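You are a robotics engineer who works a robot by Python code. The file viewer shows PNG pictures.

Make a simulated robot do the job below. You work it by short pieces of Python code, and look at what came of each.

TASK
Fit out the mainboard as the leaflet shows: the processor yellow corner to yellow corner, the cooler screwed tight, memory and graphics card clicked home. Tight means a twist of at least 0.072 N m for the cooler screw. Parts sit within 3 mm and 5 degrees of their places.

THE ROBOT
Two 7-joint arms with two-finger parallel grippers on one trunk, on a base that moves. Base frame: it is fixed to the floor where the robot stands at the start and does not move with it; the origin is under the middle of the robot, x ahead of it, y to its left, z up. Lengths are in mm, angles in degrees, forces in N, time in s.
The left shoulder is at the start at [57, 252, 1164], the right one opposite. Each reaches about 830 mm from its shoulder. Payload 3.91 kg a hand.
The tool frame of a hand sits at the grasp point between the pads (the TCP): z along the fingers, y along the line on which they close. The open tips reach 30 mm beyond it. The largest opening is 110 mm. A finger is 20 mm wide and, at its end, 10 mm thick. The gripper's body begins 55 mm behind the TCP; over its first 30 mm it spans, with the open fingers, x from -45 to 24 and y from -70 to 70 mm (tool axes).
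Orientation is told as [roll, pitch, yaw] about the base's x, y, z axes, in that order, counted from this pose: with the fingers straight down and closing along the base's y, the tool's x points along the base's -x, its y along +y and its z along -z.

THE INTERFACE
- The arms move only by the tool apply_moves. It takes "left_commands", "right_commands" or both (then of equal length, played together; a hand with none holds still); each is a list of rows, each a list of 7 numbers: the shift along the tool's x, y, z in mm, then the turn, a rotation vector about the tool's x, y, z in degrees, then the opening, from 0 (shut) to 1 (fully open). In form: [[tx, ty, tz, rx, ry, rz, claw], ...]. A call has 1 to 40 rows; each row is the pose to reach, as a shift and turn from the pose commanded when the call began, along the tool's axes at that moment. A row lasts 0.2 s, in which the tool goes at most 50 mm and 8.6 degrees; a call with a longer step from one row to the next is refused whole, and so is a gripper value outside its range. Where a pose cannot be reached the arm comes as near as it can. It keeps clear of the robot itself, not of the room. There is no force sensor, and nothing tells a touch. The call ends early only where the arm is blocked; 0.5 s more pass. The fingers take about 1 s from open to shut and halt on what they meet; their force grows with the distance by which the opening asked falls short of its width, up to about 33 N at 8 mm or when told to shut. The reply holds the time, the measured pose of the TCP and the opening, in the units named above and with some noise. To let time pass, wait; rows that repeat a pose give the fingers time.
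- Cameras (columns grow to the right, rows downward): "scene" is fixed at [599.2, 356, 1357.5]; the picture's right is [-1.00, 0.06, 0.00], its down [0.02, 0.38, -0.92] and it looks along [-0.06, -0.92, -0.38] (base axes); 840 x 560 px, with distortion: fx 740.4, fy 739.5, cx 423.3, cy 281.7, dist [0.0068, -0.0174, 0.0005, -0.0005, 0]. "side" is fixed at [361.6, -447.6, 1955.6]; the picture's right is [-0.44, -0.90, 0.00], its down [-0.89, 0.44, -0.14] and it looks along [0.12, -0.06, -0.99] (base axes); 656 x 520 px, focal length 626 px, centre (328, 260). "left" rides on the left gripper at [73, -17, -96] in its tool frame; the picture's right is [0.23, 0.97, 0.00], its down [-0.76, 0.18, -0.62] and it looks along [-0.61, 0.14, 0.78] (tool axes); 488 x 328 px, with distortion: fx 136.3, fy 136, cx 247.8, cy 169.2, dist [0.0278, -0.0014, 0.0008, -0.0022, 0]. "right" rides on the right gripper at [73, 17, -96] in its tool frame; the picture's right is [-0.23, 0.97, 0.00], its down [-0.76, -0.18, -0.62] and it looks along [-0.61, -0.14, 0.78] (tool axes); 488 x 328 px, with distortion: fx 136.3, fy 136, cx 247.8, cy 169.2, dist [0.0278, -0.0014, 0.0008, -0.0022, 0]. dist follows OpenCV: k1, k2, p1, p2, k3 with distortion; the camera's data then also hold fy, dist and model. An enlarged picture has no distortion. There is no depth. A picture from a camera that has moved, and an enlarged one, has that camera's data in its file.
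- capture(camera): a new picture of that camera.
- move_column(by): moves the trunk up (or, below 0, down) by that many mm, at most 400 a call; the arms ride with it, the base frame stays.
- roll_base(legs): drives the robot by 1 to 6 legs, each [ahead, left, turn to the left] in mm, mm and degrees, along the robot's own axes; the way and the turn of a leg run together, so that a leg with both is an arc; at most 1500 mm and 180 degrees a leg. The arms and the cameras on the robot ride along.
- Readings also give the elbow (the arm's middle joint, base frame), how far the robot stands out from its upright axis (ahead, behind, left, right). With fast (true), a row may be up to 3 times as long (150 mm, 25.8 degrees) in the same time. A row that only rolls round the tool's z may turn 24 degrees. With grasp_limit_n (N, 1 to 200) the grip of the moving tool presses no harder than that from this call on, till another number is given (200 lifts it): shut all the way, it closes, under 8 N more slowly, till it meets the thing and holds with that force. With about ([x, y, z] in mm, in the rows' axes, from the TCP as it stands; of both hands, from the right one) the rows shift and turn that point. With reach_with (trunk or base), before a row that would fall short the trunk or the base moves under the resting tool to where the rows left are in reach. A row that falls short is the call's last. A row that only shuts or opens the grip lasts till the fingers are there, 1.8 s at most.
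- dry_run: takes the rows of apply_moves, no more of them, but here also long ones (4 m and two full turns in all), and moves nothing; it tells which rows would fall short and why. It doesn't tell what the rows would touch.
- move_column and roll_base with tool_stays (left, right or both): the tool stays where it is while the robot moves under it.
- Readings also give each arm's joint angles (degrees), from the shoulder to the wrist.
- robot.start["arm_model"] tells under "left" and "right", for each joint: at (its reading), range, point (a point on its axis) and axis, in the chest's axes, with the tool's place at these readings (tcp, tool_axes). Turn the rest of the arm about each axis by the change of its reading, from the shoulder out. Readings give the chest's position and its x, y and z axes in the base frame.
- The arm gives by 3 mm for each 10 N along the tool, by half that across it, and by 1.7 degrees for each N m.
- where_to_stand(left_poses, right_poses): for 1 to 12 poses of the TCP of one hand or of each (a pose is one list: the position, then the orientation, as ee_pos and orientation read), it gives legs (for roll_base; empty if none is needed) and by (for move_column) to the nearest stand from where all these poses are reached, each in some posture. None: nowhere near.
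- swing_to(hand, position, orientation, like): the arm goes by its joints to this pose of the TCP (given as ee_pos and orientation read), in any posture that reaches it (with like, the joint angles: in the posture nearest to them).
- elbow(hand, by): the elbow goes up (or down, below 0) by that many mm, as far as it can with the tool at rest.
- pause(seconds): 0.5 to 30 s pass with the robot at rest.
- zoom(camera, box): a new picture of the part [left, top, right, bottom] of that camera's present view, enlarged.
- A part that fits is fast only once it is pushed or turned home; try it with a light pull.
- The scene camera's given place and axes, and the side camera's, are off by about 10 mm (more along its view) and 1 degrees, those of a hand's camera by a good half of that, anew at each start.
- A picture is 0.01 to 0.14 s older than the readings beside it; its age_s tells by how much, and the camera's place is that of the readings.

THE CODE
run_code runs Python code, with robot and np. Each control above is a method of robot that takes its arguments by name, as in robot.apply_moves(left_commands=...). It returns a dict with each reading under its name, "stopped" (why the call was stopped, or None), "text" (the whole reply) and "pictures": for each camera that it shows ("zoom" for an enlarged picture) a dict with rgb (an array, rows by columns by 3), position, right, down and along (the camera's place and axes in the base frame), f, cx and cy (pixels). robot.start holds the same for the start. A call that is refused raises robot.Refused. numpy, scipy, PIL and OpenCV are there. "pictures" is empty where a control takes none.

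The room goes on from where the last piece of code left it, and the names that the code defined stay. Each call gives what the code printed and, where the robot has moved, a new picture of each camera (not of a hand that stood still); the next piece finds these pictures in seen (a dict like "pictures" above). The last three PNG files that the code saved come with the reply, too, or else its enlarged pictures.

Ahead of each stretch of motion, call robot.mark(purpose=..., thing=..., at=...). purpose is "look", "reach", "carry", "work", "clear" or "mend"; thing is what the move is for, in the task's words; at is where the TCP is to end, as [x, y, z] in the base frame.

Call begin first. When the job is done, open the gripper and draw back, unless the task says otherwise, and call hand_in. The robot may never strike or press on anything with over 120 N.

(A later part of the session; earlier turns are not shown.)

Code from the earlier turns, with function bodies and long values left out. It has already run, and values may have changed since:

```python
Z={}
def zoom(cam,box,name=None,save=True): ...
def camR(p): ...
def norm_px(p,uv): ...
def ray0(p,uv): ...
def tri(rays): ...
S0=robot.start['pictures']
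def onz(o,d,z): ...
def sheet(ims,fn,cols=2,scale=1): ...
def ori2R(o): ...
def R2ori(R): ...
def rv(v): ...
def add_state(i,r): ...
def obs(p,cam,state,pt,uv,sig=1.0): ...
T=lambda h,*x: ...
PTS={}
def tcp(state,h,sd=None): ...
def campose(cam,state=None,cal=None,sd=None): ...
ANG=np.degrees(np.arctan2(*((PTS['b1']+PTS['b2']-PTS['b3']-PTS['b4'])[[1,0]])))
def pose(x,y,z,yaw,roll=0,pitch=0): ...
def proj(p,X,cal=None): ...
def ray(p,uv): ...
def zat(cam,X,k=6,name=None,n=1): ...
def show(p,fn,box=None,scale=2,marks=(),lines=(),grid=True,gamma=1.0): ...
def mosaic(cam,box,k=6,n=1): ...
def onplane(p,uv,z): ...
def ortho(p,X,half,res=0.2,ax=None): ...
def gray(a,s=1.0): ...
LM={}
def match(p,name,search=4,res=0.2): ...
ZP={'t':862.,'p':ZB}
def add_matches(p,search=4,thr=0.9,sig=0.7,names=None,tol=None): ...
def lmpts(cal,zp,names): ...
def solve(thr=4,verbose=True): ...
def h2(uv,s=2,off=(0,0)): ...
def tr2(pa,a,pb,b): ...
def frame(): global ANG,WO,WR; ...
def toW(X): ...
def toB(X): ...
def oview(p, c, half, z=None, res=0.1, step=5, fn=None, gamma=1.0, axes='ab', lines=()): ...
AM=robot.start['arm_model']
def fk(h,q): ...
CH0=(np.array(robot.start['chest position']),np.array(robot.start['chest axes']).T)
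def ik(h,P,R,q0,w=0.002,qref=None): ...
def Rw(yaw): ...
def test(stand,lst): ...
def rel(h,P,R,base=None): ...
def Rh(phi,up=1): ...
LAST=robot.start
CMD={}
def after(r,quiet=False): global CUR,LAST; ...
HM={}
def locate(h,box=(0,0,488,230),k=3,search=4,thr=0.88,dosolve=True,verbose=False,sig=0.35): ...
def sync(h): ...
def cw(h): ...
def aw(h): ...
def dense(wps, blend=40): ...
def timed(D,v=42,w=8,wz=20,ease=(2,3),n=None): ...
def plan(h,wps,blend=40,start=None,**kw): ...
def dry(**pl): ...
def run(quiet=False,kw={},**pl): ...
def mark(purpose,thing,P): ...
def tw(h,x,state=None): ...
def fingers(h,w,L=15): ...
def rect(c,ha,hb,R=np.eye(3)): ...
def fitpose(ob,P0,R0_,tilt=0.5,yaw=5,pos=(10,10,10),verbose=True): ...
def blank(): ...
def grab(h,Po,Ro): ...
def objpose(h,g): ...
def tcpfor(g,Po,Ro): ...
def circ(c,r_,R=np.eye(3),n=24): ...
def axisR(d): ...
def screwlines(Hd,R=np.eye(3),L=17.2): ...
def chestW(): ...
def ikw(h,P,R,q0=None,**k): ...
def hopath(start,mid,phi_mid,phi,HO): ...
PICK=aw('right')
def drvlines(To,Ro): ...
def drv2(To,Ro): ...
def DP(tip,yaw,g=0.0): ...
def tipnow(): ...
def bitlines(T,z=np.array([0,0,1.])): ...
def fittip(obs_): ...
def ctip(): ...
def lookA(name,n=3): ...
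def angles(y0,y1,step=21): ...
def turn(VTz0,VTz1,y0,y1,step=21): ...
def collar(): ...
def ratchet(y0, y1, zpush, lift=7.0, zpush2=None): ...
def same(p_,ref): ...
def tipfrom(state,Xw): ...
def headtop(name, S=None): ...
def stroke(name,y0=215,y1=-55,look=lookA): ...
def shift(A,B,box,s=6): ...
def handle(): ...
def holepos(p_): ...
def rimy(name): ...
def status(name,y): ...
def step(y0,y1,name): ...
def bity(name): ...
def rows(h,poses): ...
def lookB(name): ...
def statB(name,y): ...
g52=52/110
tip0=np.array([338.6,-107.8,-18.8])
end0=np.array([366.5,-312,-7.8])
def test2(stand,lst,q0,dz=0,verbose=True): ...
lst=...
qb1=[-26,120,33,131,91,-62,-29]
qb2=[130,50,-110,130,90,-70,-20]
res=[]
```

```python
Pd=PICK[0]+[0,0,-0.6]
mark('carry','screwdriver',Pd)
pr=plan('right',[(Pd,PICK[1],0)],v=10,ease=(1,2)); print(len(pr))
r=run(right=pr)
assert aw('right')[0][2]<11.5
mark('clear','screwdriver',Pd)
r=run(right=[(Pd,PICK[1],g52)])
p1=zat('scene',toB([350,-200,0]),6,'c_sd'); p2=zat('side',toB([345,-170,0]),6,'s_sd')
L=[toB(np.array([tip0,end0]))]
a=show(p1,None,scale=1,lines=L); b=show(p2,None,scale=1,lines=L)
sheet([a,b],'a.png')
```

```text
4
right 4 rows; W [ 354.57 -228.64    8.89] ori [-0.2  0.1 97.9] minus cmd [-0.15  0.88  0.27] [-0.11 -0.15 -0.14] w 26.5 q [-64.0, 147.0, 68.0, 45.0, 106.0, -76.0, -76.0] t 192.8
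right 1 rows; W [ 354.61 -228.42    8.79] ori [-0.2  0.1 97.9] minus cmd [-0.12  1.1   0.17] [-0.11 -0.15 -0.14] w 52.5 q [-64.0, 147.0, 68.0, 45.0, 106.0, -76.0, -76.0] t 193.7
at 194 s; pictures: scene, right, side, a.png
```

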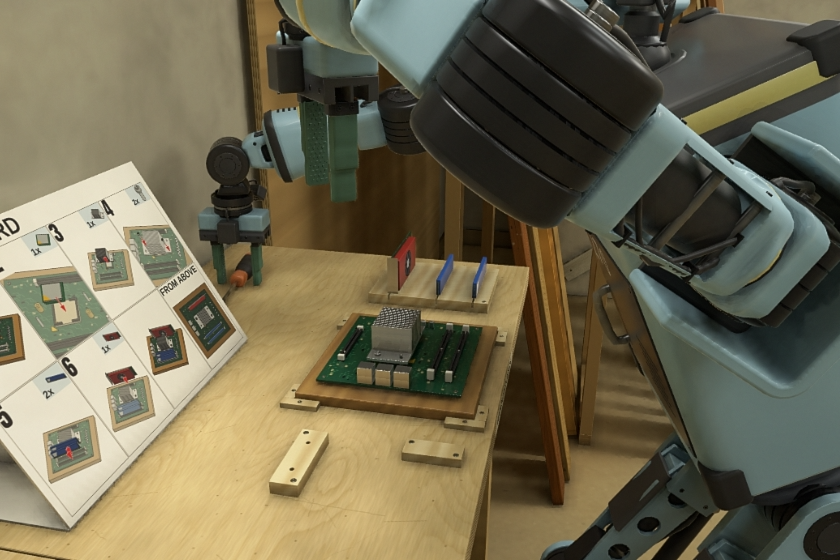

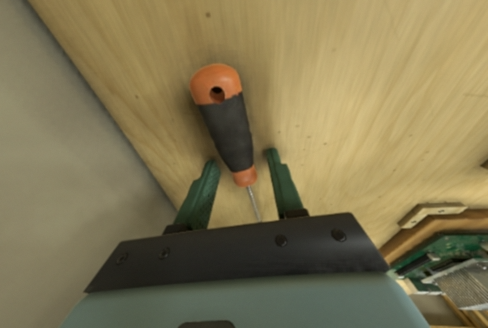

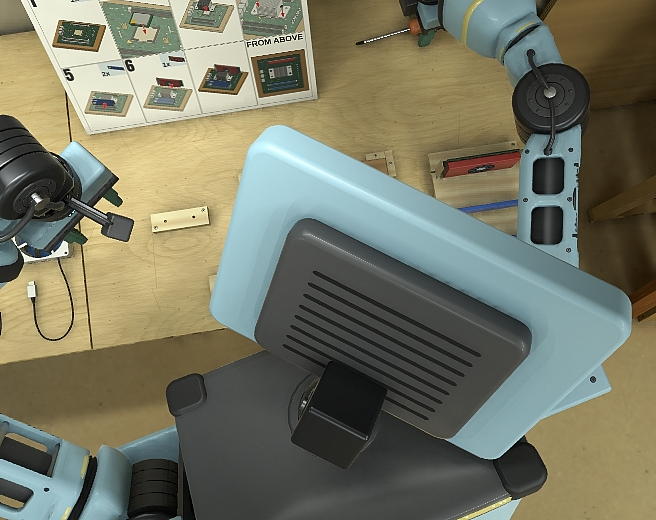

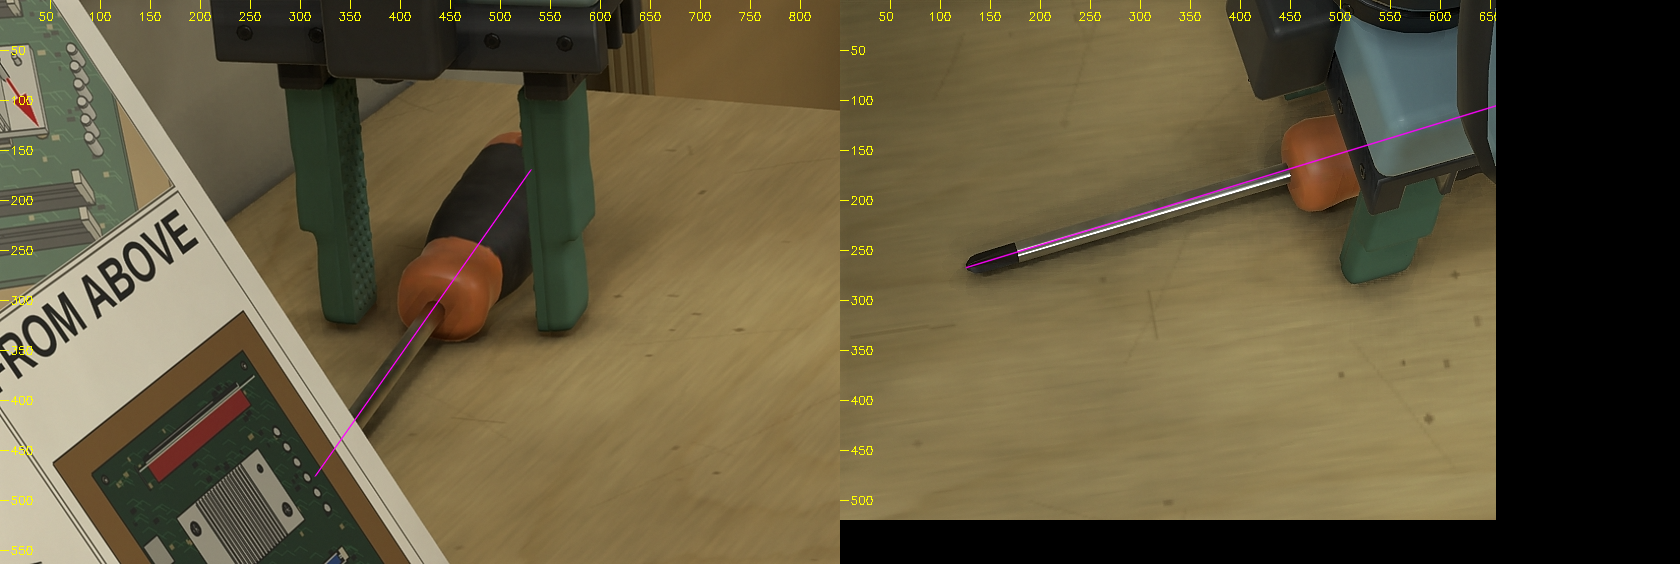

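```python
ps=dict(S0['side']);ps['cam']='side';ps['state']=0
pc=dict(S0['scene']);pc['cam']='scene';pc['state']=0
def boxl(c,h):
    c=np.array(c,float);out=[]
    for s in(-1,1):
        out.append(toB(np.array([c+[-h,-h,s*h],c+[h,-h,s*h],c+[h,h,s*h],c+[-h,h,s*h],c+[-h,-h,s*h]])))
    return out
L=boxl((-250,-525,270),80)
fl=-ZP['p']
G=[toB(np.array([[a,b,fl] for a in (-800,500)])) for b in (-600,-800,-1000)]+[toB(np.array([[a,b,fl] for b in (-600,-1200)])) for a in (-400,-200,0,200)]
a=show(ps,None,scale=1.3,lines=L+G); b=show(pc,None,scale=1.2,lines=L+G)
sheet([a,b],'a.png')
```

```text
at 194 s; pictures: none, as the robot has not moved
```

View /workdir/runs/start0/a.png

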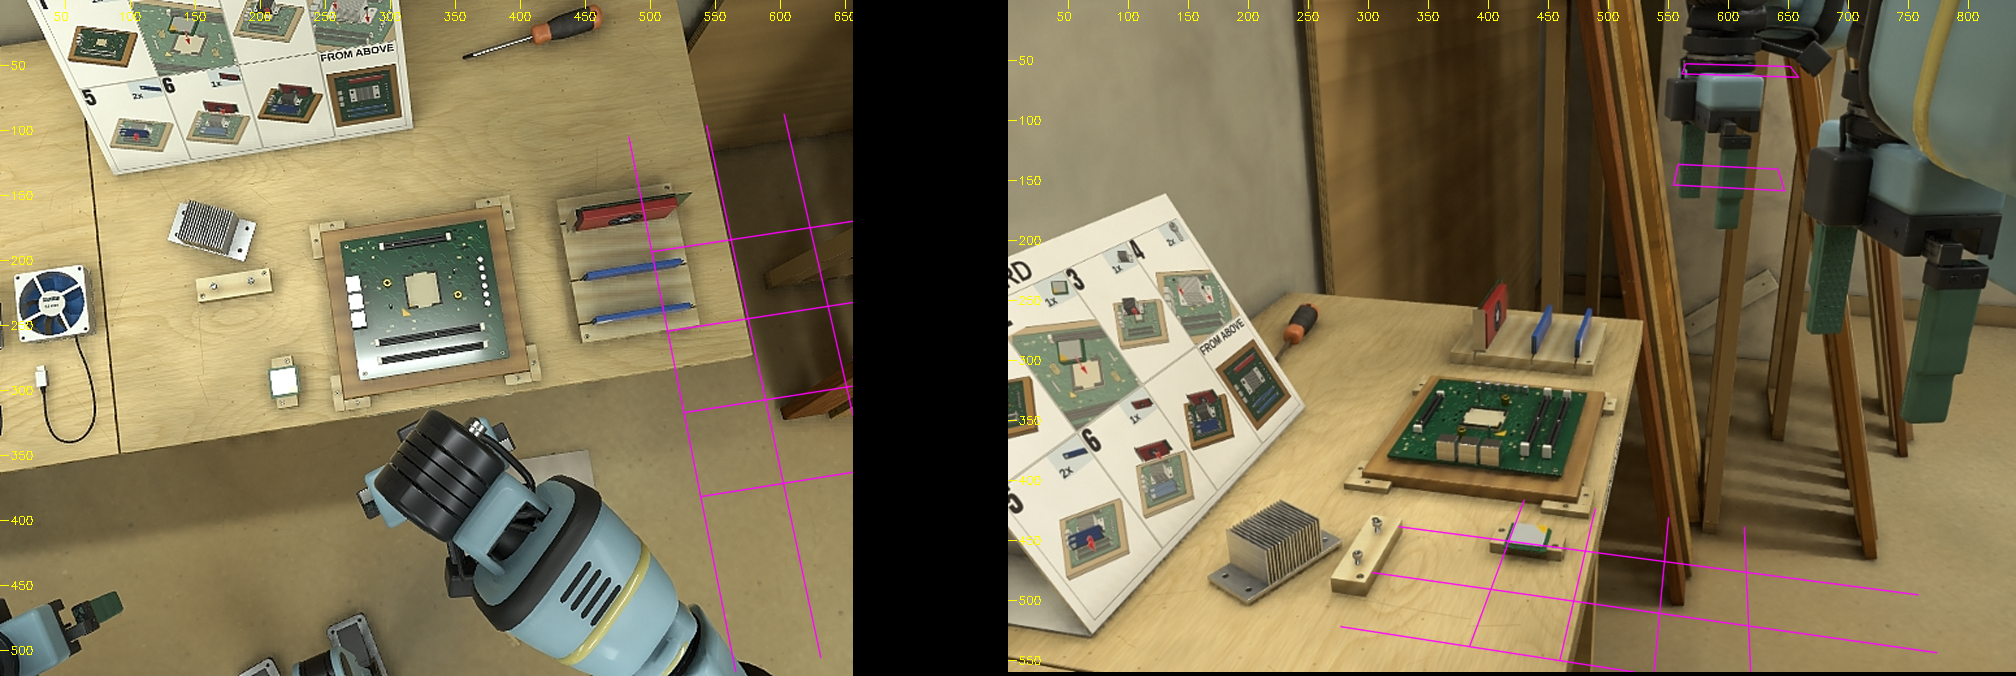

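```python
Pu=np.array([315,-232,160.])
mark('clear','screwdriver',Pu)
pr=plan('right',[(Pd+[0,0,60],PICK[1],g52),(Pu,Rw(100),g52)],blend=30,ease=(2,2)); print(len(pr))
r=run(right=pr)
x,y,hd=LAST['robot x, y, heading']; print(toW([x,y,0]),hd-ANG)
tgt=toB([-470,10,0]); turn=ANG+0-hd; d=rv([0,0,-(hd+turn/2)])@(np.r_[tgt[:2]-[x,y],0]); print(d,turn)
mark('reach','memory',(-65,-279,150))
r=after(robot.roll_base(legs=[[float(d[0]),float(d[1]),float(turn)]]))
sync('left');sync('right')
x,y,hd=LAST['robot x, y, heading']; print(toW([x,y,0]),hd-ANG)
```

```text
6
right 6 rows; W [ 314.42 -229.67  159.79] ori [-0.2  0.3 99.7] minus cmd [-0.58  2.33 -0.21] [-0.26 -0.25 -0.3 ] w 52.5 q [-48.0, 138.0, 71.0, 64.0, 104.0, -90.0, -68.0] t 195.4
[-365.17   12.14 -883.51] 12.303288770646407
[-104.45    9.11    0.  ] -12.303288770646407
left W [-56.19 199.75 336.49] ori [-0.1 -0.2 27.8] w 51.7 q [148.0, 41.4, -88.0, 103.9, -59.1, 106.3, -84.7]
right W [ 141.59 -370.88  160.09] ori [-0.1  0.2 87.6] w 52.5 q [-48.0, 137.6, 71.4, 64.1, 104.0, -89.6, -67.8]
t 196.9 chest [128.5, -395.5, 1167.5]
[-475.21   13.29 -883.51] 0.003288770646406647
at 197 s; pictures: scene, right, left, side
```

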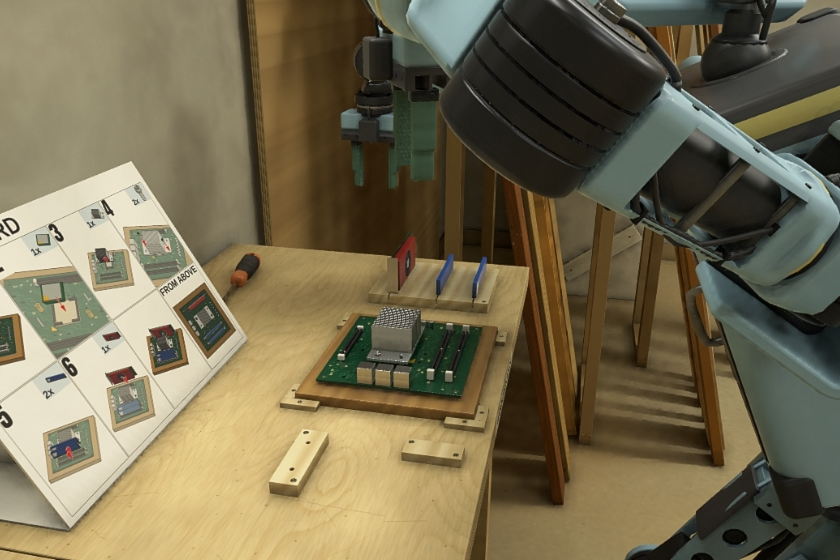

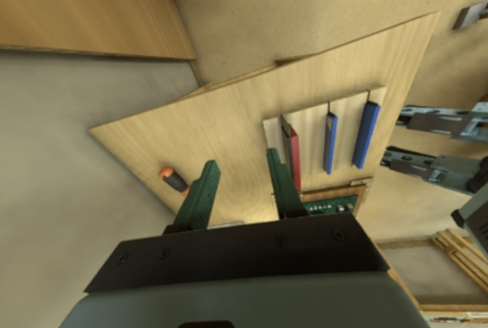

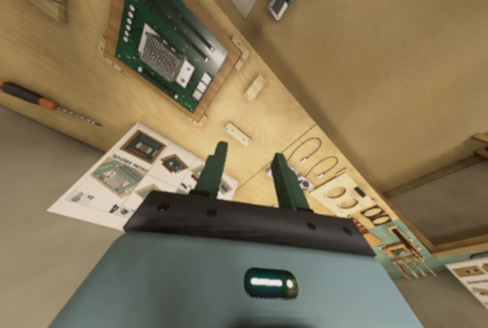

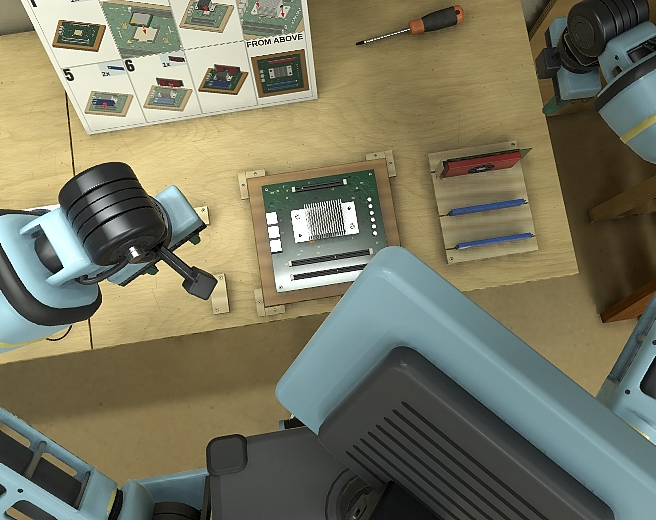

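```python
pA=mosaic('right',(255,70,405,200),2); HM['right']=pA; Z['r_rack0']=pA
print(pA['rgb'].shape)
show(pA,'a.png',scale=1.3,gamma=.8)
```

```text
(323, 483, 3)
at 197 s; pictures: a.png
```

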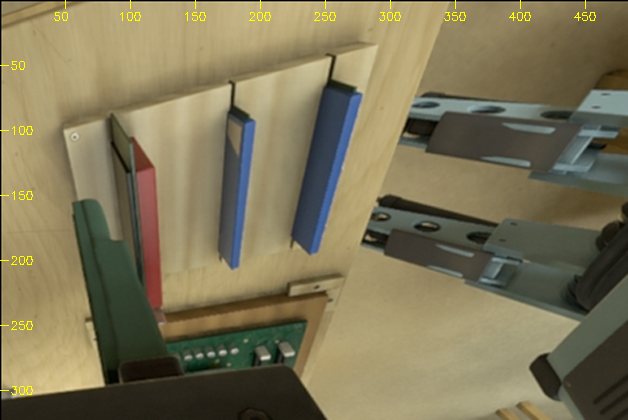

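```python
pA=mosaic('right',(275,85,395,200),6); Z['r_rack0']=pA
print(pA['rgb'].shape)
show(pA,'a.png',scale=1.2,gamma=.8)
ims=[]
for box in [(70,72,179,158.4),(125,62,234,148.4),(185,45,294,131.4),(225,35,334,121.4)]:
    ims.append(robot.zoom(camera='side',box=list(box))['pictures']['zoom']['rgb'])
sheet(ims,'b.png')
```

```text
(685, 713, 3)
at 197 s; pictures: a.png, b.png
```

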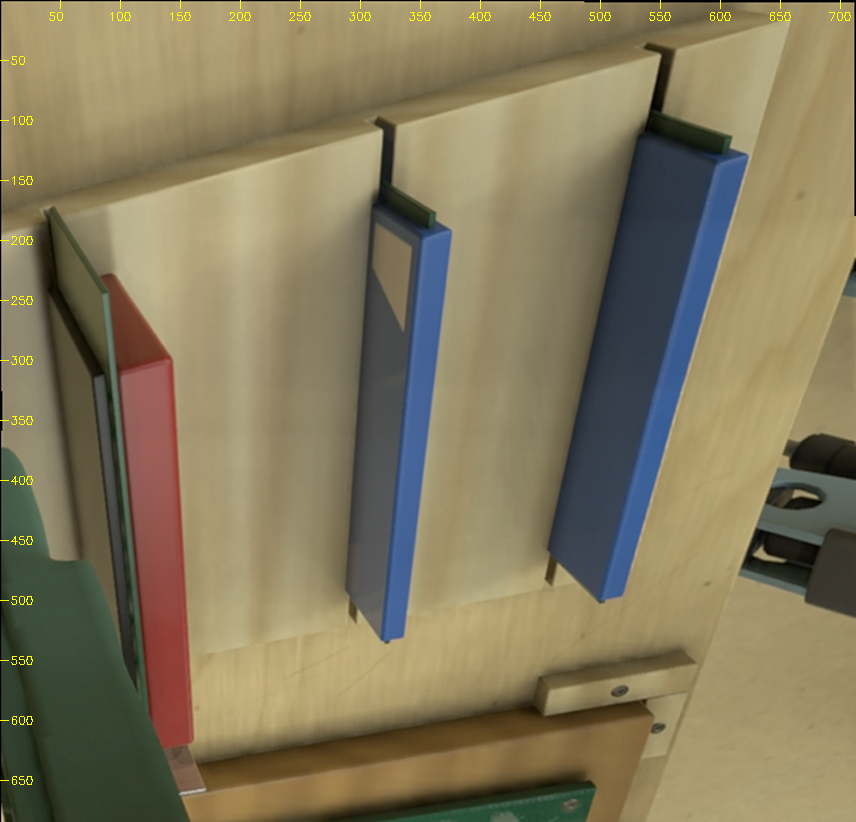

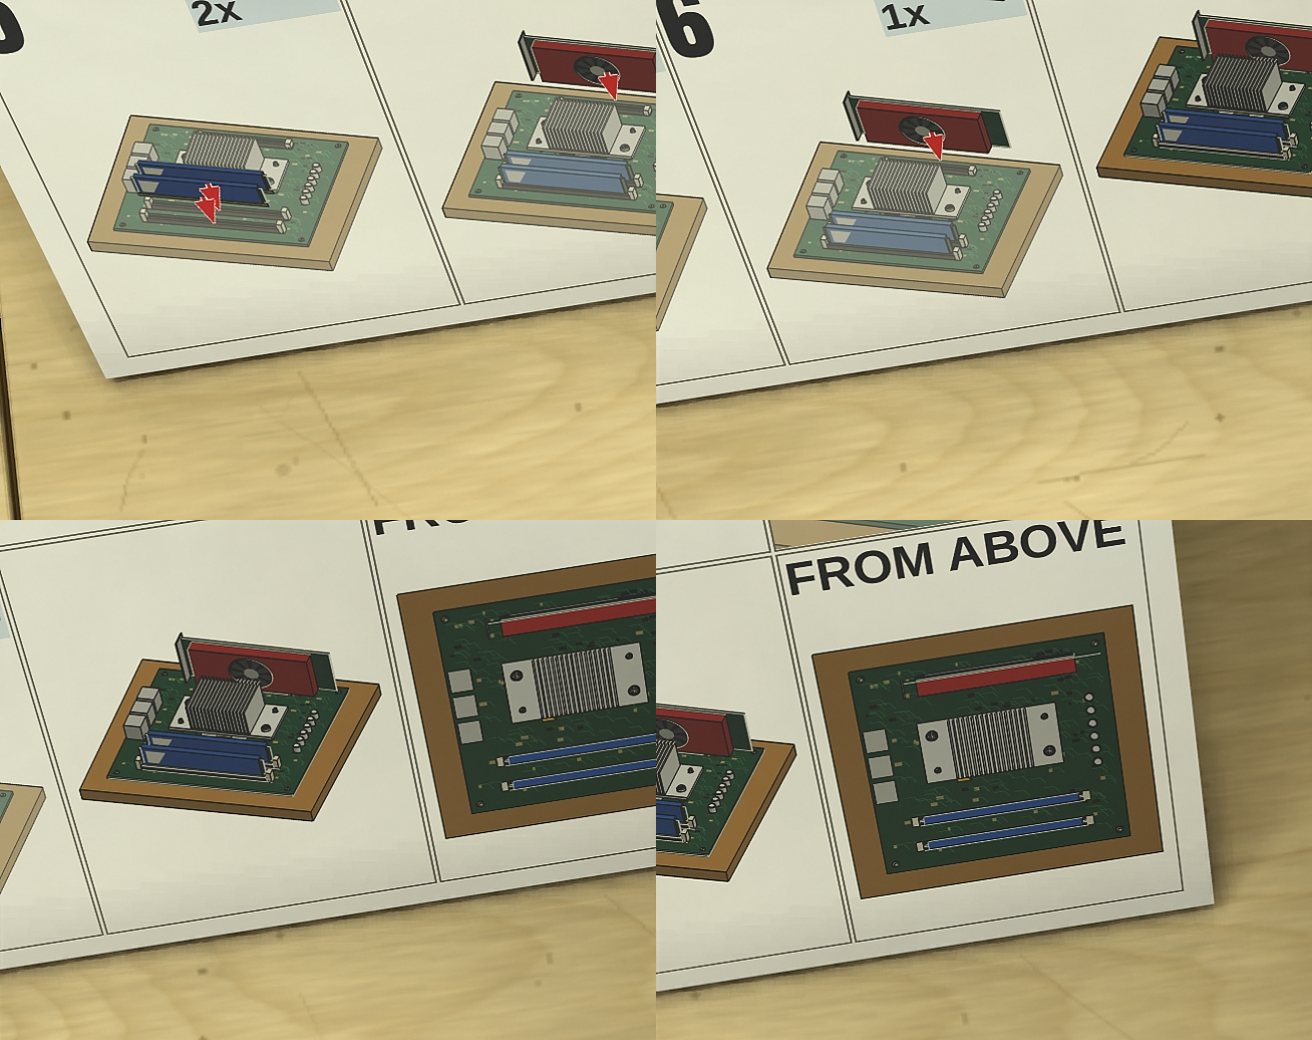

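```python
Ph=np.array([-64.8,-279,140.])
q1,e,mg,el=ikw('right',Ph,Rw(90),[119,66,-90,125,94,-92,-32]); print(q1,e,mg,el)
q0=np.array(LAST['right_joint angles']); Pc,Rc=chestW()
for t in np.linspace(0,1,11):
    q=q0+t*(q1-q0); p,R_,pts,_=fk('right',q); print(np.round(Pc+Rc@p),np.round(R2ori(Rc@R_)),'elbow',np.round(Pc+Rc@pts[3]))
# branch 1 alternative
q1b,e,mg,el=ikw('right',Ph,Rw(90),q0); print(q1b,e,el)
```

```text
[123.7   64.16 -90.3  123.68  97.69 -94.34 -30.06] 0.026798992838271925 [ 46.3   82.84  56.7   20.32  66.31  20.66 141.94] [-243.86 -528.97  302.65]
[ 142. -371.  162.] [-0.  0. 88.] elbow [-158. -446.  346.]
[ 103. -462.  224.] [-5.  8. 78.] elbow [-212. -480.  394.]
[  45. -539.  256.] [-8. 10. 67.] elbow [-274. -512.  416.]
[ -17. -590.  251.] [-8.  8. 58.] elbow [-332. -538.  410.]
[ -65. -607.  218.] [-5.  4. 53.] elbow [-377. -558.  381.]
[ -87. -588.  172.] [-1. -1. 51.] elbow [-398. -571.  339.]
[ -84. -539.  132.] [ 3. -6. 54.] elbow [-394. -576.  296.]
[ -69. -469.  111.] [ 6. -9. 60.] elbow [-368. -573.  264.]
[ -56. -392.  110.] [  5. -11.  70.] elbow [-326. -564.  252.]
[ -54. -325.  123.] [ 3. -8. 80.] elbow [-281. -549.  265.]
[ -65. -279.  140.] [-0. -0. 90.] elbow [-244. -529.  303.]
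[-20.28 123.27  46.18 123.7  107.49 -74.53 -34.48] 0.019243148618587128 [-257.41 -508.88  403.19]
at 197 s; pictures: none, as the robot has not moved
```

```python
Ph=np.array([-64.8,-279,135.])
q1,e,mg,el=ikw('right',Ph,Rw(90),q1)
mark('reach','memory',Ph)
try:
    r=robot.swing_to(hand='right',position=[float(v) for v in toB(Ph)],orientation=[float(v) for v in R2ori(WR@Rw(90))],like=[float(v) for v in q1])
    after(r); print(r['text'][:200])
    CMD['right']=(toB(Ph),WR@Rw(90))
except robot.Refused as e: print('refused',e)
```

```text
left W [-55.48 200.5  335.09] ori [-0.1 -0.2 27.8] w 51.7 q [148.3, 41.4, -88.0, 103.8, -59.0, 106.4, -84.7]
right W [ -65.24 -278.62  134.19] ori [ 0.1 -0.1 89.8] w 52.5 q [119.9, 64.1, -86.2, 124.0, 96.6, -95.6, -29.4]
t 203.8 chest [128.8, -396.9, 1164.5]
t: 203.8
left_ee_pos: [546.3, -326.5, 1218.6]
left_orientation: [-0.1, -0.2, 10.3]
left_gripper_width: 51.7
left_joint angles: [148.3, 41.4, -88.0, 103.8, -59.0, 106.4, -84.7]
left_elbow: [493.8, -42.
at 204 s; pictures: scene, right, side
```

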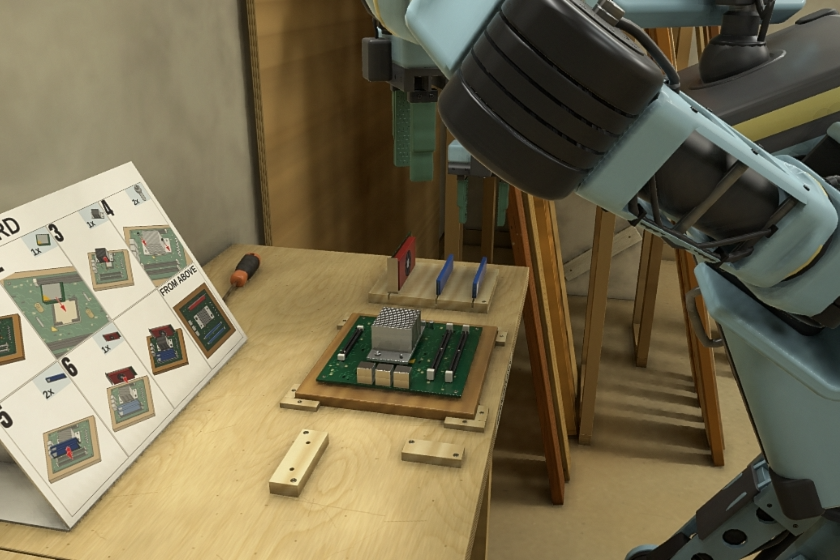

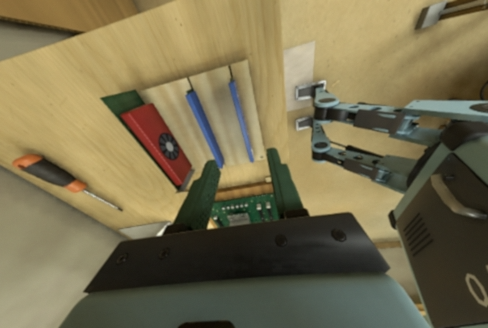

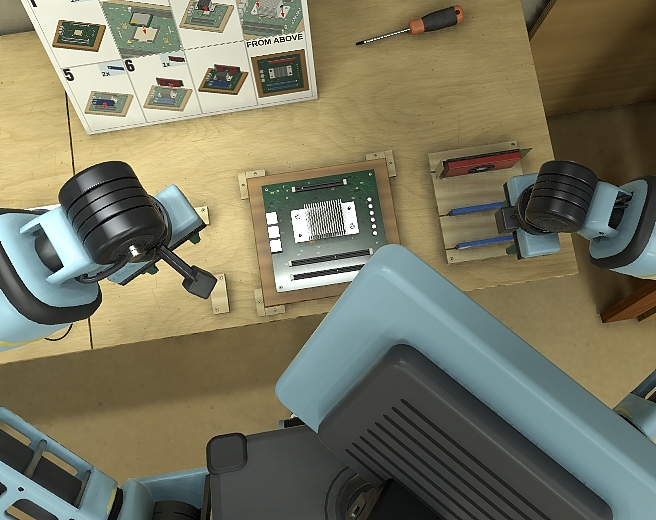

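```python
print(len(LM), {n:np.round(toW(PTS[n])).tolist() for n in PTS if n[0]=='t'})
p=locate('right',(20,0,330,230),3)
pB=mosaic('right',(90,50,280,205),6); Z['r_rack1']=pB; print(pB['rgb'].shape)
show(pB,'a.png',scale=1,gamma=.8)
```

```text
131 {'t0': [361.0, -333.0, -24.0], 't1': [349.0, -379.0, -24.0], 't2': [325.0, -345.0, -24.0], 't3': [316.0, -258.0, -24.0], 't4': [300.0, -261.0, -24.0], 't5': [290.0, -236.0, -24.0], 't6': [288.0, -250.0, -24.0], 't7': [289.0, -217.0, -24.0], 't8': [255.0, -405.0, -24.0], 't9': [271.0, -241.0, -24.0], 't10': [249.0, -360.0, -24.0], 't11': [287.0, -85.0, -24.0], 't12': [233.0, -373.0, -24.0], 't13': [224.0, -383.0, -24.0], 't14': [257.0, -157.0, -24.0], 't15': [222.0, -342.0, -24.0], 't16': [223.0, -329.0, -24.0], 't17': [260.0, -35.0, -24.0], 't18': [214.0, -334.0, -24.0], 't19': [239.0, -144.0, -24.0], 't20': [197.0, -242.0, -24.0], 't21': [165.0, -367.0, -24.0], 't22': [189.0, -201.0, -24.0], 't23': [177.0, -273.0, -24.0], 't24': [224.0, 57.0, -24.0], 't25': [166.0, -271.0, -24.0], 't26': [183.0, -156.0, -24.0], 't27': [145.0, -399.0, -24.0], 't28': [171.0, -222.0, -24.0], 't29': [150.0, -345.0, -24.0], 't30': [169.0, -213.0, -24.0], 't31': [145.0, -311.0, -24.0], 't32': [135.0, -371.0, -24.0], 't33': [214.0, 164.0, -24.0], 't34': [161.0, -176.0, -24.0], 't35': [166.0, -132.0, -24.0], 't36': [142.0, -277.0, -24.0], 't37': [149.0, -183.0, -24.0], 't38': [165.0, -76.0, -24.0], 't39': [213.0, 260.0, -24.0], 't40': [202.0, 209.0, -24.0], 't41': [147.0, -148.0, -24.0], 't42': [166.0, 16.0, -24.0], 't43': [166.0, 24.0, -24.0], 't44': [207.0, 349.0, -24.0], 't45': [156.0, 64.0, -24.0], 't46': [162.0, 116.0, -24.0], 't47': [146.0, 138.0, -24.0], 't48': [93.0, -189.0, -24.0], 't49': [144.0, 333.0, -22.0], 't50': [135.0, 330.0, -22.0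], 't51': [42.0, -156.0, -24.0], 't52': [115.0, 341.0, -24.0], 't53': [-18.0, -410.0, -24.0], 't54': [15.0, -191.0, -24.0], 't55': [92.0, 335.0, -24.0], 't56': [30.0, 191.0, -24.0], 't57': [54.0, 385.0, -24.0], 't58': [24.0, 361.0, -24.0], 't59': [10.0, 306.0, -24.0], 't60': [-17.0, 217.0, -24.0], 't61': [-13.0, 316.0, -24.0], 't62': [-93.0, -156.0, -24.0], 't63': [-119.0, -307.0, -24.0], 't64': [-61.0, 161.0, -24.0], 't65': [-32.0, 372.0, -24.0], 't66': [-33.0, 380.0, -24.0], 't67': [-130.0, -171.0, -24.0], 't68': [-56.0, 373.0, -24.0], 't69': [-75.0, 256.0, -24.0], 't70': [-94.0, 274.0, -24.0], 't71': [-95.0, 395.0, -24.0], 't72': [-119.0, 336.0, -24.0]}
right 31 marks; TCP W [ -65.45 -279.12  135.62] ori [ 0.14 -0.08 89.82]  corr [-0.35 -0.4   1.38 -0.01  0.05  0.02]
(919, 1117, 3)
at 204 s; pictures: a.png
```

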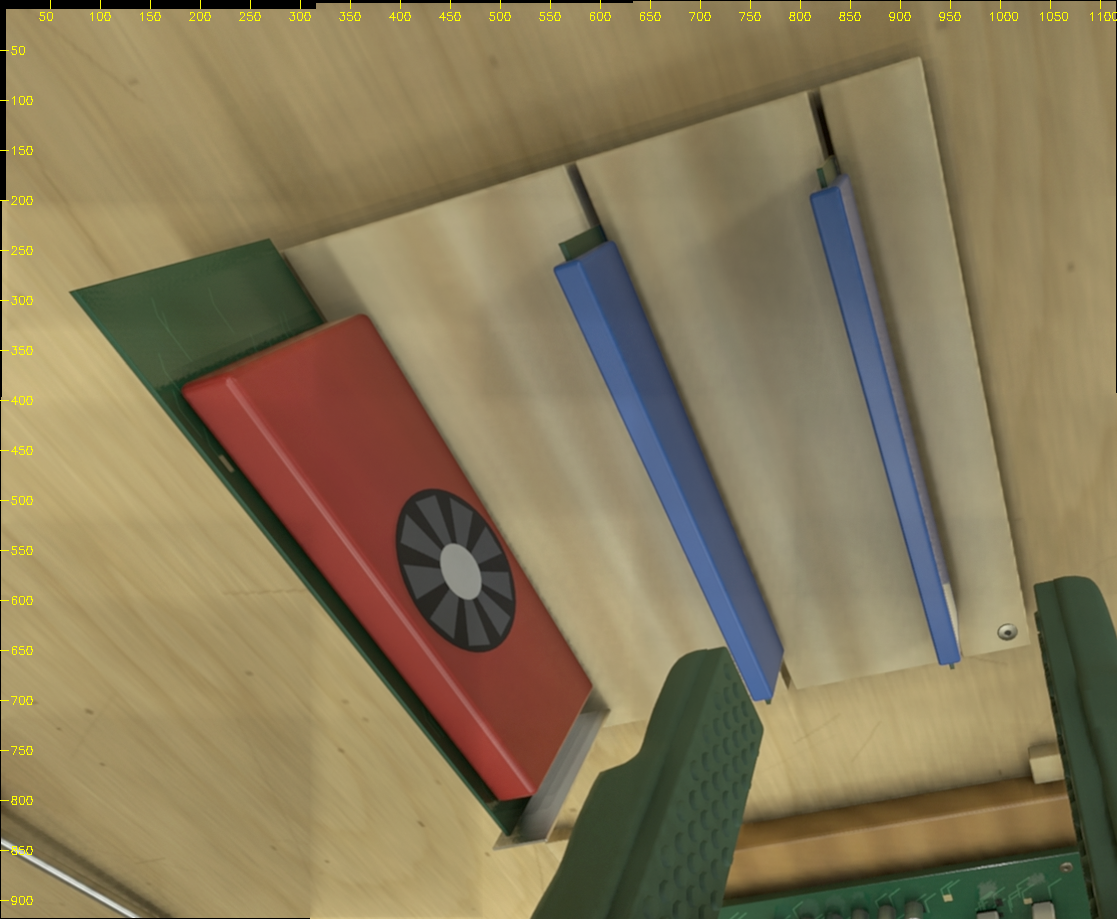

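```python
pc=zat('scene',toB([0,-280,15]),6,'c_rack2',n=3)
ps=Z['s_rack']; print(ps['rgb'].shape,ps['f'],ps['state'])
ims=[show(pB,None,box=b,scale=5,gamma=.8) for b in [(785,140,885,240),(900,600,1000,700),(535,205,635,305),(715,630,815,730)]]
sheet(ims,'a.png')
show(pc,'b.png',box=(150,60,750,480),scale=2,gamma=.8)
show(ps,'c.png',scale=1.6,gamma=.8)
```

```text
(520, 656, 3) 2410.7 0
at 204 s; pictures: a.png, b.png, c.png
```

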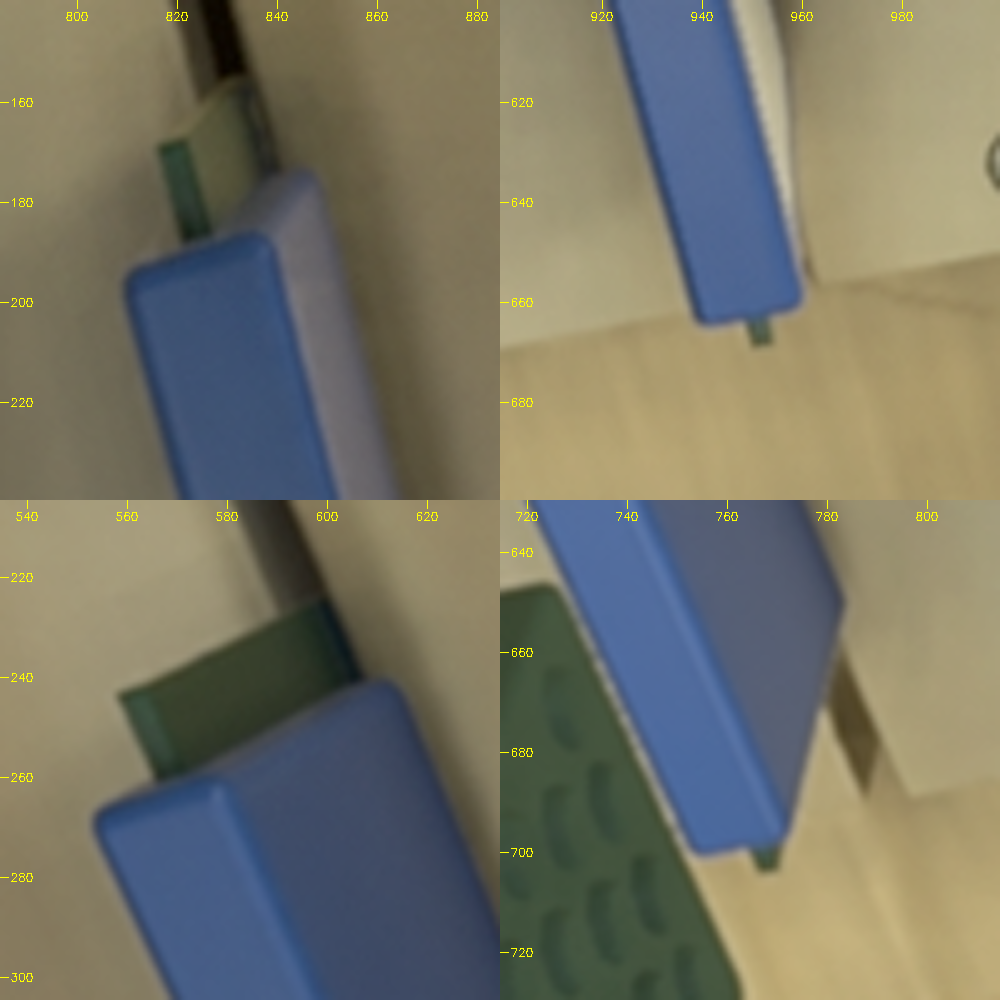

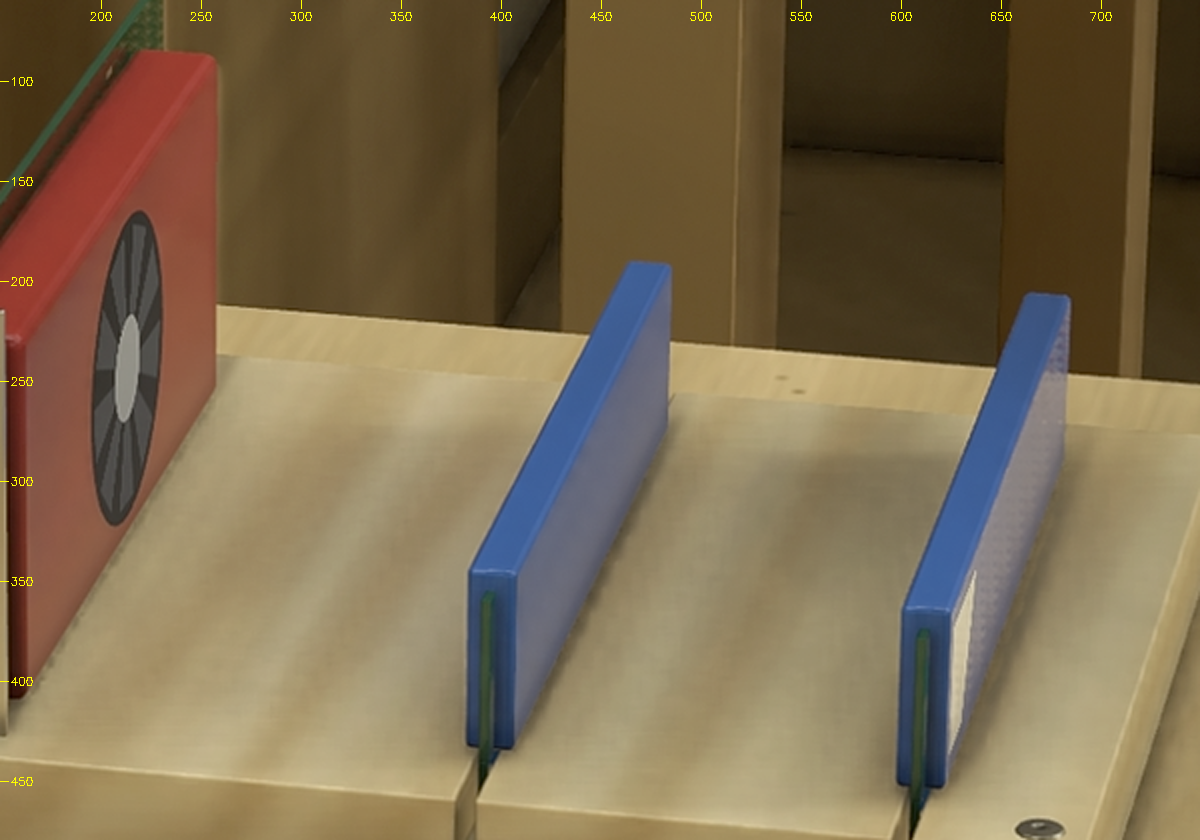

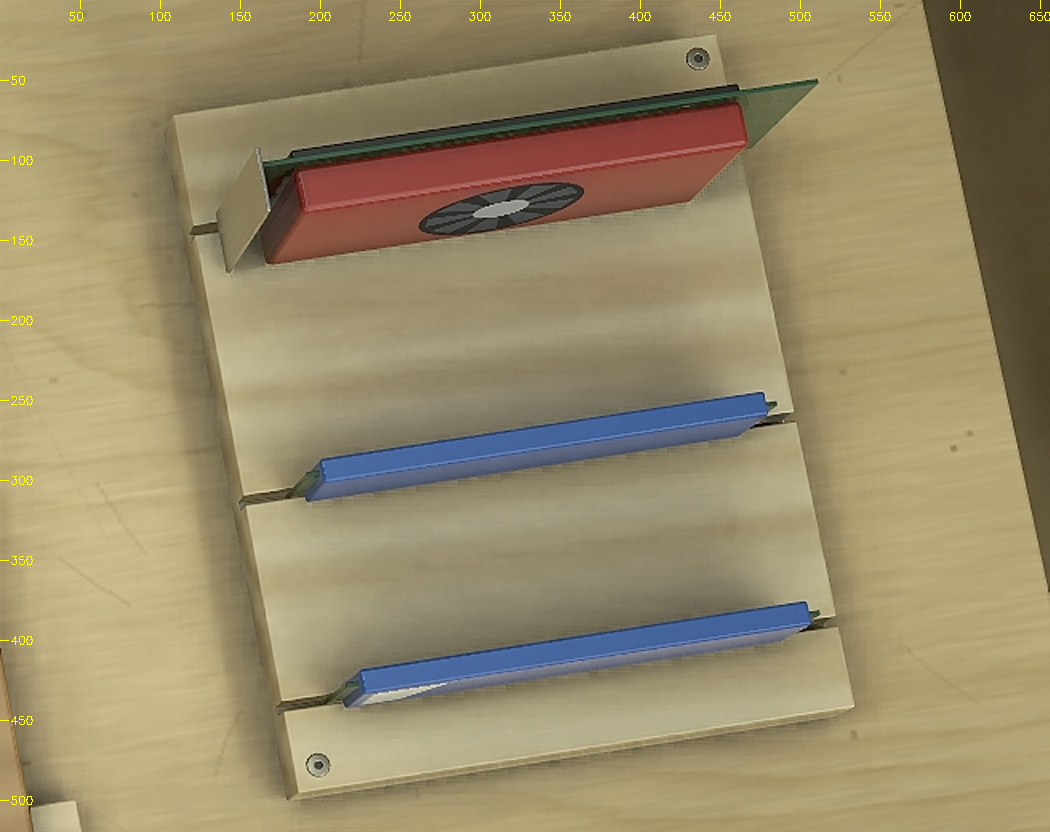

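```python
def T(*obs):
    r=tri([ray(p,uv) for p,uv in obs]); X=r[0] if isinstance(r,tuple) else r
    return np.round(toW(X),2),[np.round(proj(p,X)-uv,1).tolist() for p,uv in obs]
C=lambda u,v:(pc,h2((u,v),2,(150,60))); S=lambda u,v:(ps,h2((u,v),1.6)); B=lambda u,v:(pB,np.array([u,v],float))
print('r1 -b top',T(B(824,189.3),C(1047,293),S(808,610)))
print('r1 +b top',T(B(949.8,663.0),C(927,610),S(363,679)))
print('r1 pcb +b',T(B(952,668.5),C(923,633)))
print('r1 pcb -b',T(B(819,168),S(819,613)))
print('r2 -b top',T(B(566,263.3),C(648,262),S(766,401)))
print('r2 +b top',T(B(762.3,699),C(493,573),S(323,467)))
print('r2 pcb +b',T(B(768,703.5),C(489,596)))
print('r2 pcb -b',T(B(561,242.5),S(777,404)))
print('rack corner',T(B(921,57),S(854,706)))
print('rack screw',T(B(1007,631.5),S(318,765),C(1040,829)))
print('slot +b',T(B(796.5,688.5),S(247,505),C(478,790)))
# bottom of heat spreader on +b end
X=T(B(949.8,663.0),C(927,610),S(363,679))[0]
def onb(p,uv,b):
    P,d=ray(p,uv); P=toW(P); d=WR.T@d; return P+d*(b-P[1])/d[1]
def ona(p,uv,a):
    P,d=ray(p,uv); P=toW(P); d=WR.T@d; return P+d*(a-P[0])/d[0]
def onc(p,uv,c):
    P,d=ray(p,uv); P=toW(P); d=WR.T@d; return P+d*(c-P[2])/d[2]
for uv in [(903,610),(951,612),(896,784),(945,788),(469,572),(517,575),(466,744),(514,749)]: print(uv,onb(*C(*uv),X[1]))
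```

```text
r1 -b top (array([ -64.65, -342.73,   20.74]), [[-2.3, 1.5], [-0.2, 0.2], [0.6, 1.3]])
r1 +b top (array([ -64.8 , -217.31,   20.67]), [[-1.3, -0.3], [-0.8, -0.7], [-0.2, 1.4]])
r1 pcb +b (array([ -65.1 , -213.53,   18.63]), [[-0.1, 0.0], [0.1, 0.0]])
r1 pcb -b (array([ -64.95, -346.54,   17.65]), [[-0.0, 0.0], [0.0, 0.0]])
r2 -b top (array([  -4.65, -342.79,   20.59]), [[-2.0, 0.3], [0.1, 0.3], [0.0, 0.8]])
r2 +b top (array([  -4.6, -217.3,   20.6]), [[-0.8, -0.3], [-1.7, -0.8], [-0.1, 1.7]])
r2 pcb +b (array([  -5.18, -213.6 ,   18.55]), [[0.3, -0.1], [-0.3, -0.2]])
r2 pcb -b (array([  -5.13, -346.57,   18.28]), [[0.1, 0.0], [0.0, -0.1]])
rack corner (array([ -89.88, -359.49,   -5.54]), [[-1.3, 0.9], [0.3, 0.7]])
rack screw (array([ -82.94, -206.9 ,   -5.77]), [[-0.5, 0.2], [0.1, 0.1], [0.4, 0.1]])
slot +b (array([  -6.76, -200.61,   -5.06]), [[-1.0, 1.1], [0.7, 0.4], [0.6, 1.2]])
(903, 610) [ -61.75 -217.31   20.17]
(951, 612) [ -68.3  -217.31   20.49]
(896, 784) [ -61.62 -217.31   -5.6 ]
(945, 788) [ -68.38 -217.31   -5.54]
(469, 572) [  -1.75 -217.31   20.25]
(517, 575) [  -8.43 -217.31   20.42]
(466, 744) [  -1.68 -217.31   -5.41]
(514, 749) [  -8.43 -217.31   -5.51]
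at 204 s; pictures: none, as the robot has not moved
```

```python
g24=24/110
off=cw('right')[0]-aw('right')[0]; print(off)
Pg=np.array([-65.0,-280.05,32.5])
mark('reach','memory',Pg)
Rg=Rw(90.15)
pr=plan('right',[(Pg+[0.4,0,50]+[0,0,0],Rg,g24),(Pg+[0.4,0,-0.3],Rg,g24)],blend=15,v=32,ease=(2,3)); print(len(pr))
r=run(right=pr)
p=locate('right',(20,0,400,230),3)
```

```text
[ 0.65  0.11 -0.58]
6
right 6 rows; W [ -64.67 -279.08   33.14] ori [ 0.   -0.1  90.11] minus cmd [-0.07  0.97  0.94] [ 0.1   0.   -0.04] w 24.6 q [109.0, 64.0, -93.0, 124.0, 83.0, -84.0, -30.0] t 205.3
right 5 marks; TCP W [ -64.81 -279.86   33.62] ori [ 0.06 -0.15 90.09]  corr [-0.38 -0.68  0.48  0.06  0.04 -0.02]
at 205 s; pictures: scene, right, side, 1317_zoom.png, 1318_zoom.png, 1319_zoom.png
```

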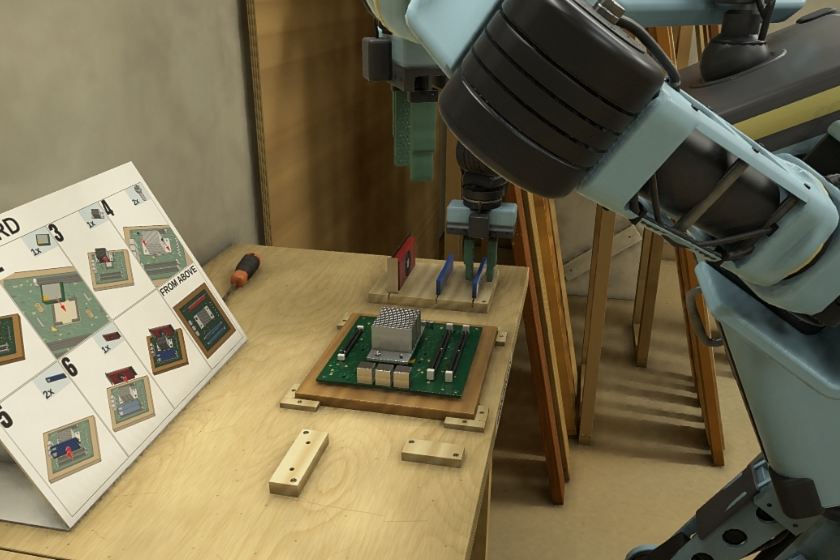

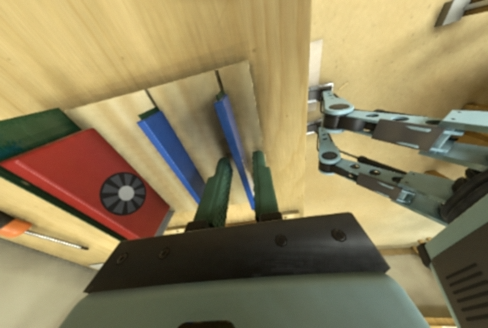

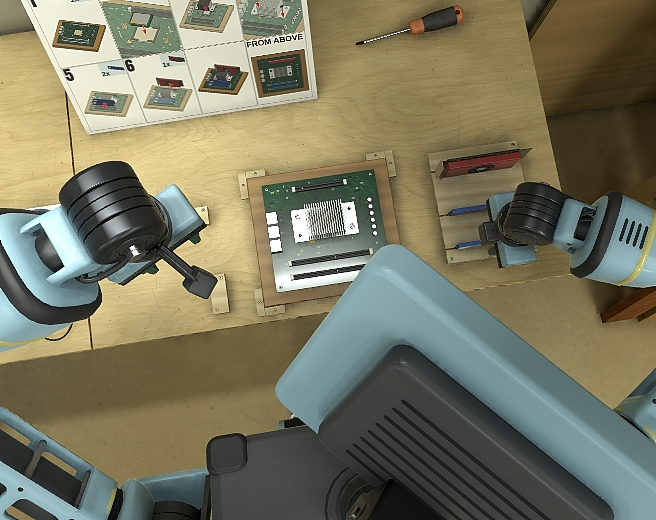

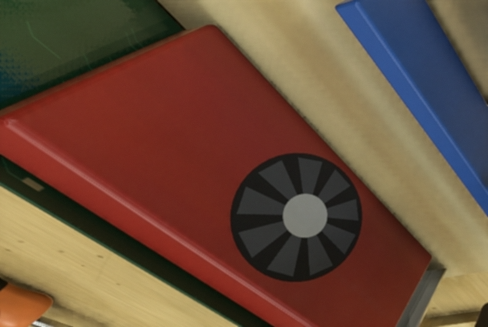

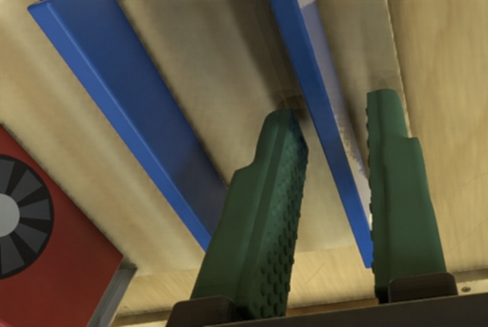

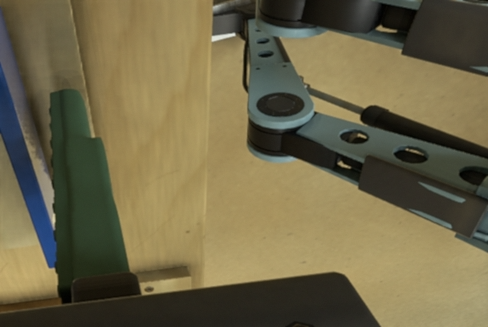

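```python
def boxW(c,h,R=np.eye(3)):
    c=np.array(c,float); E=[]
    V=lambda s:c+R@(np.array(s)*h)
    for i in range(3):
        for s1 in(-1,1):
            for s2 in(-1,1):
                s=[0,0,0]; s[(i+1)%3]=s1; s[(i+2)%3]=s2; a=list(s);b=list(s);a[i]=-1;b[i]=1
                E.append(toB(np.array([V(a),V(b)])))
    return E
def ramlines(P,R=np.eye(3),low=-33):   # P = centre of the top face
    P=np.array(P,float)
    return boxW(P+R@[0,0,-13],np.array([3.5,63,13]),R)+boxW(P+R@[0,0,(-2+low)/2],np.array([.63,66.5,(-2-low)/2]),R)
pD=mosaic('right',(195,80,290,230),6); pc2=zat('scene',toB([-60,-280,15]),6,n=2)
L=ramlines([-65,-280.05,20.5])
a=show(pD,None,scale=1.1,lines=L+fingers('right',24.6),gamma=.8); b=show(pc2,None,box=(270,80,570,480),scale=2.4,lines=L+fingers('right',24.6),gamma=.8)
sheet([a,b],'a.png')
```

```text
at 205 s; pictures: a.png
```

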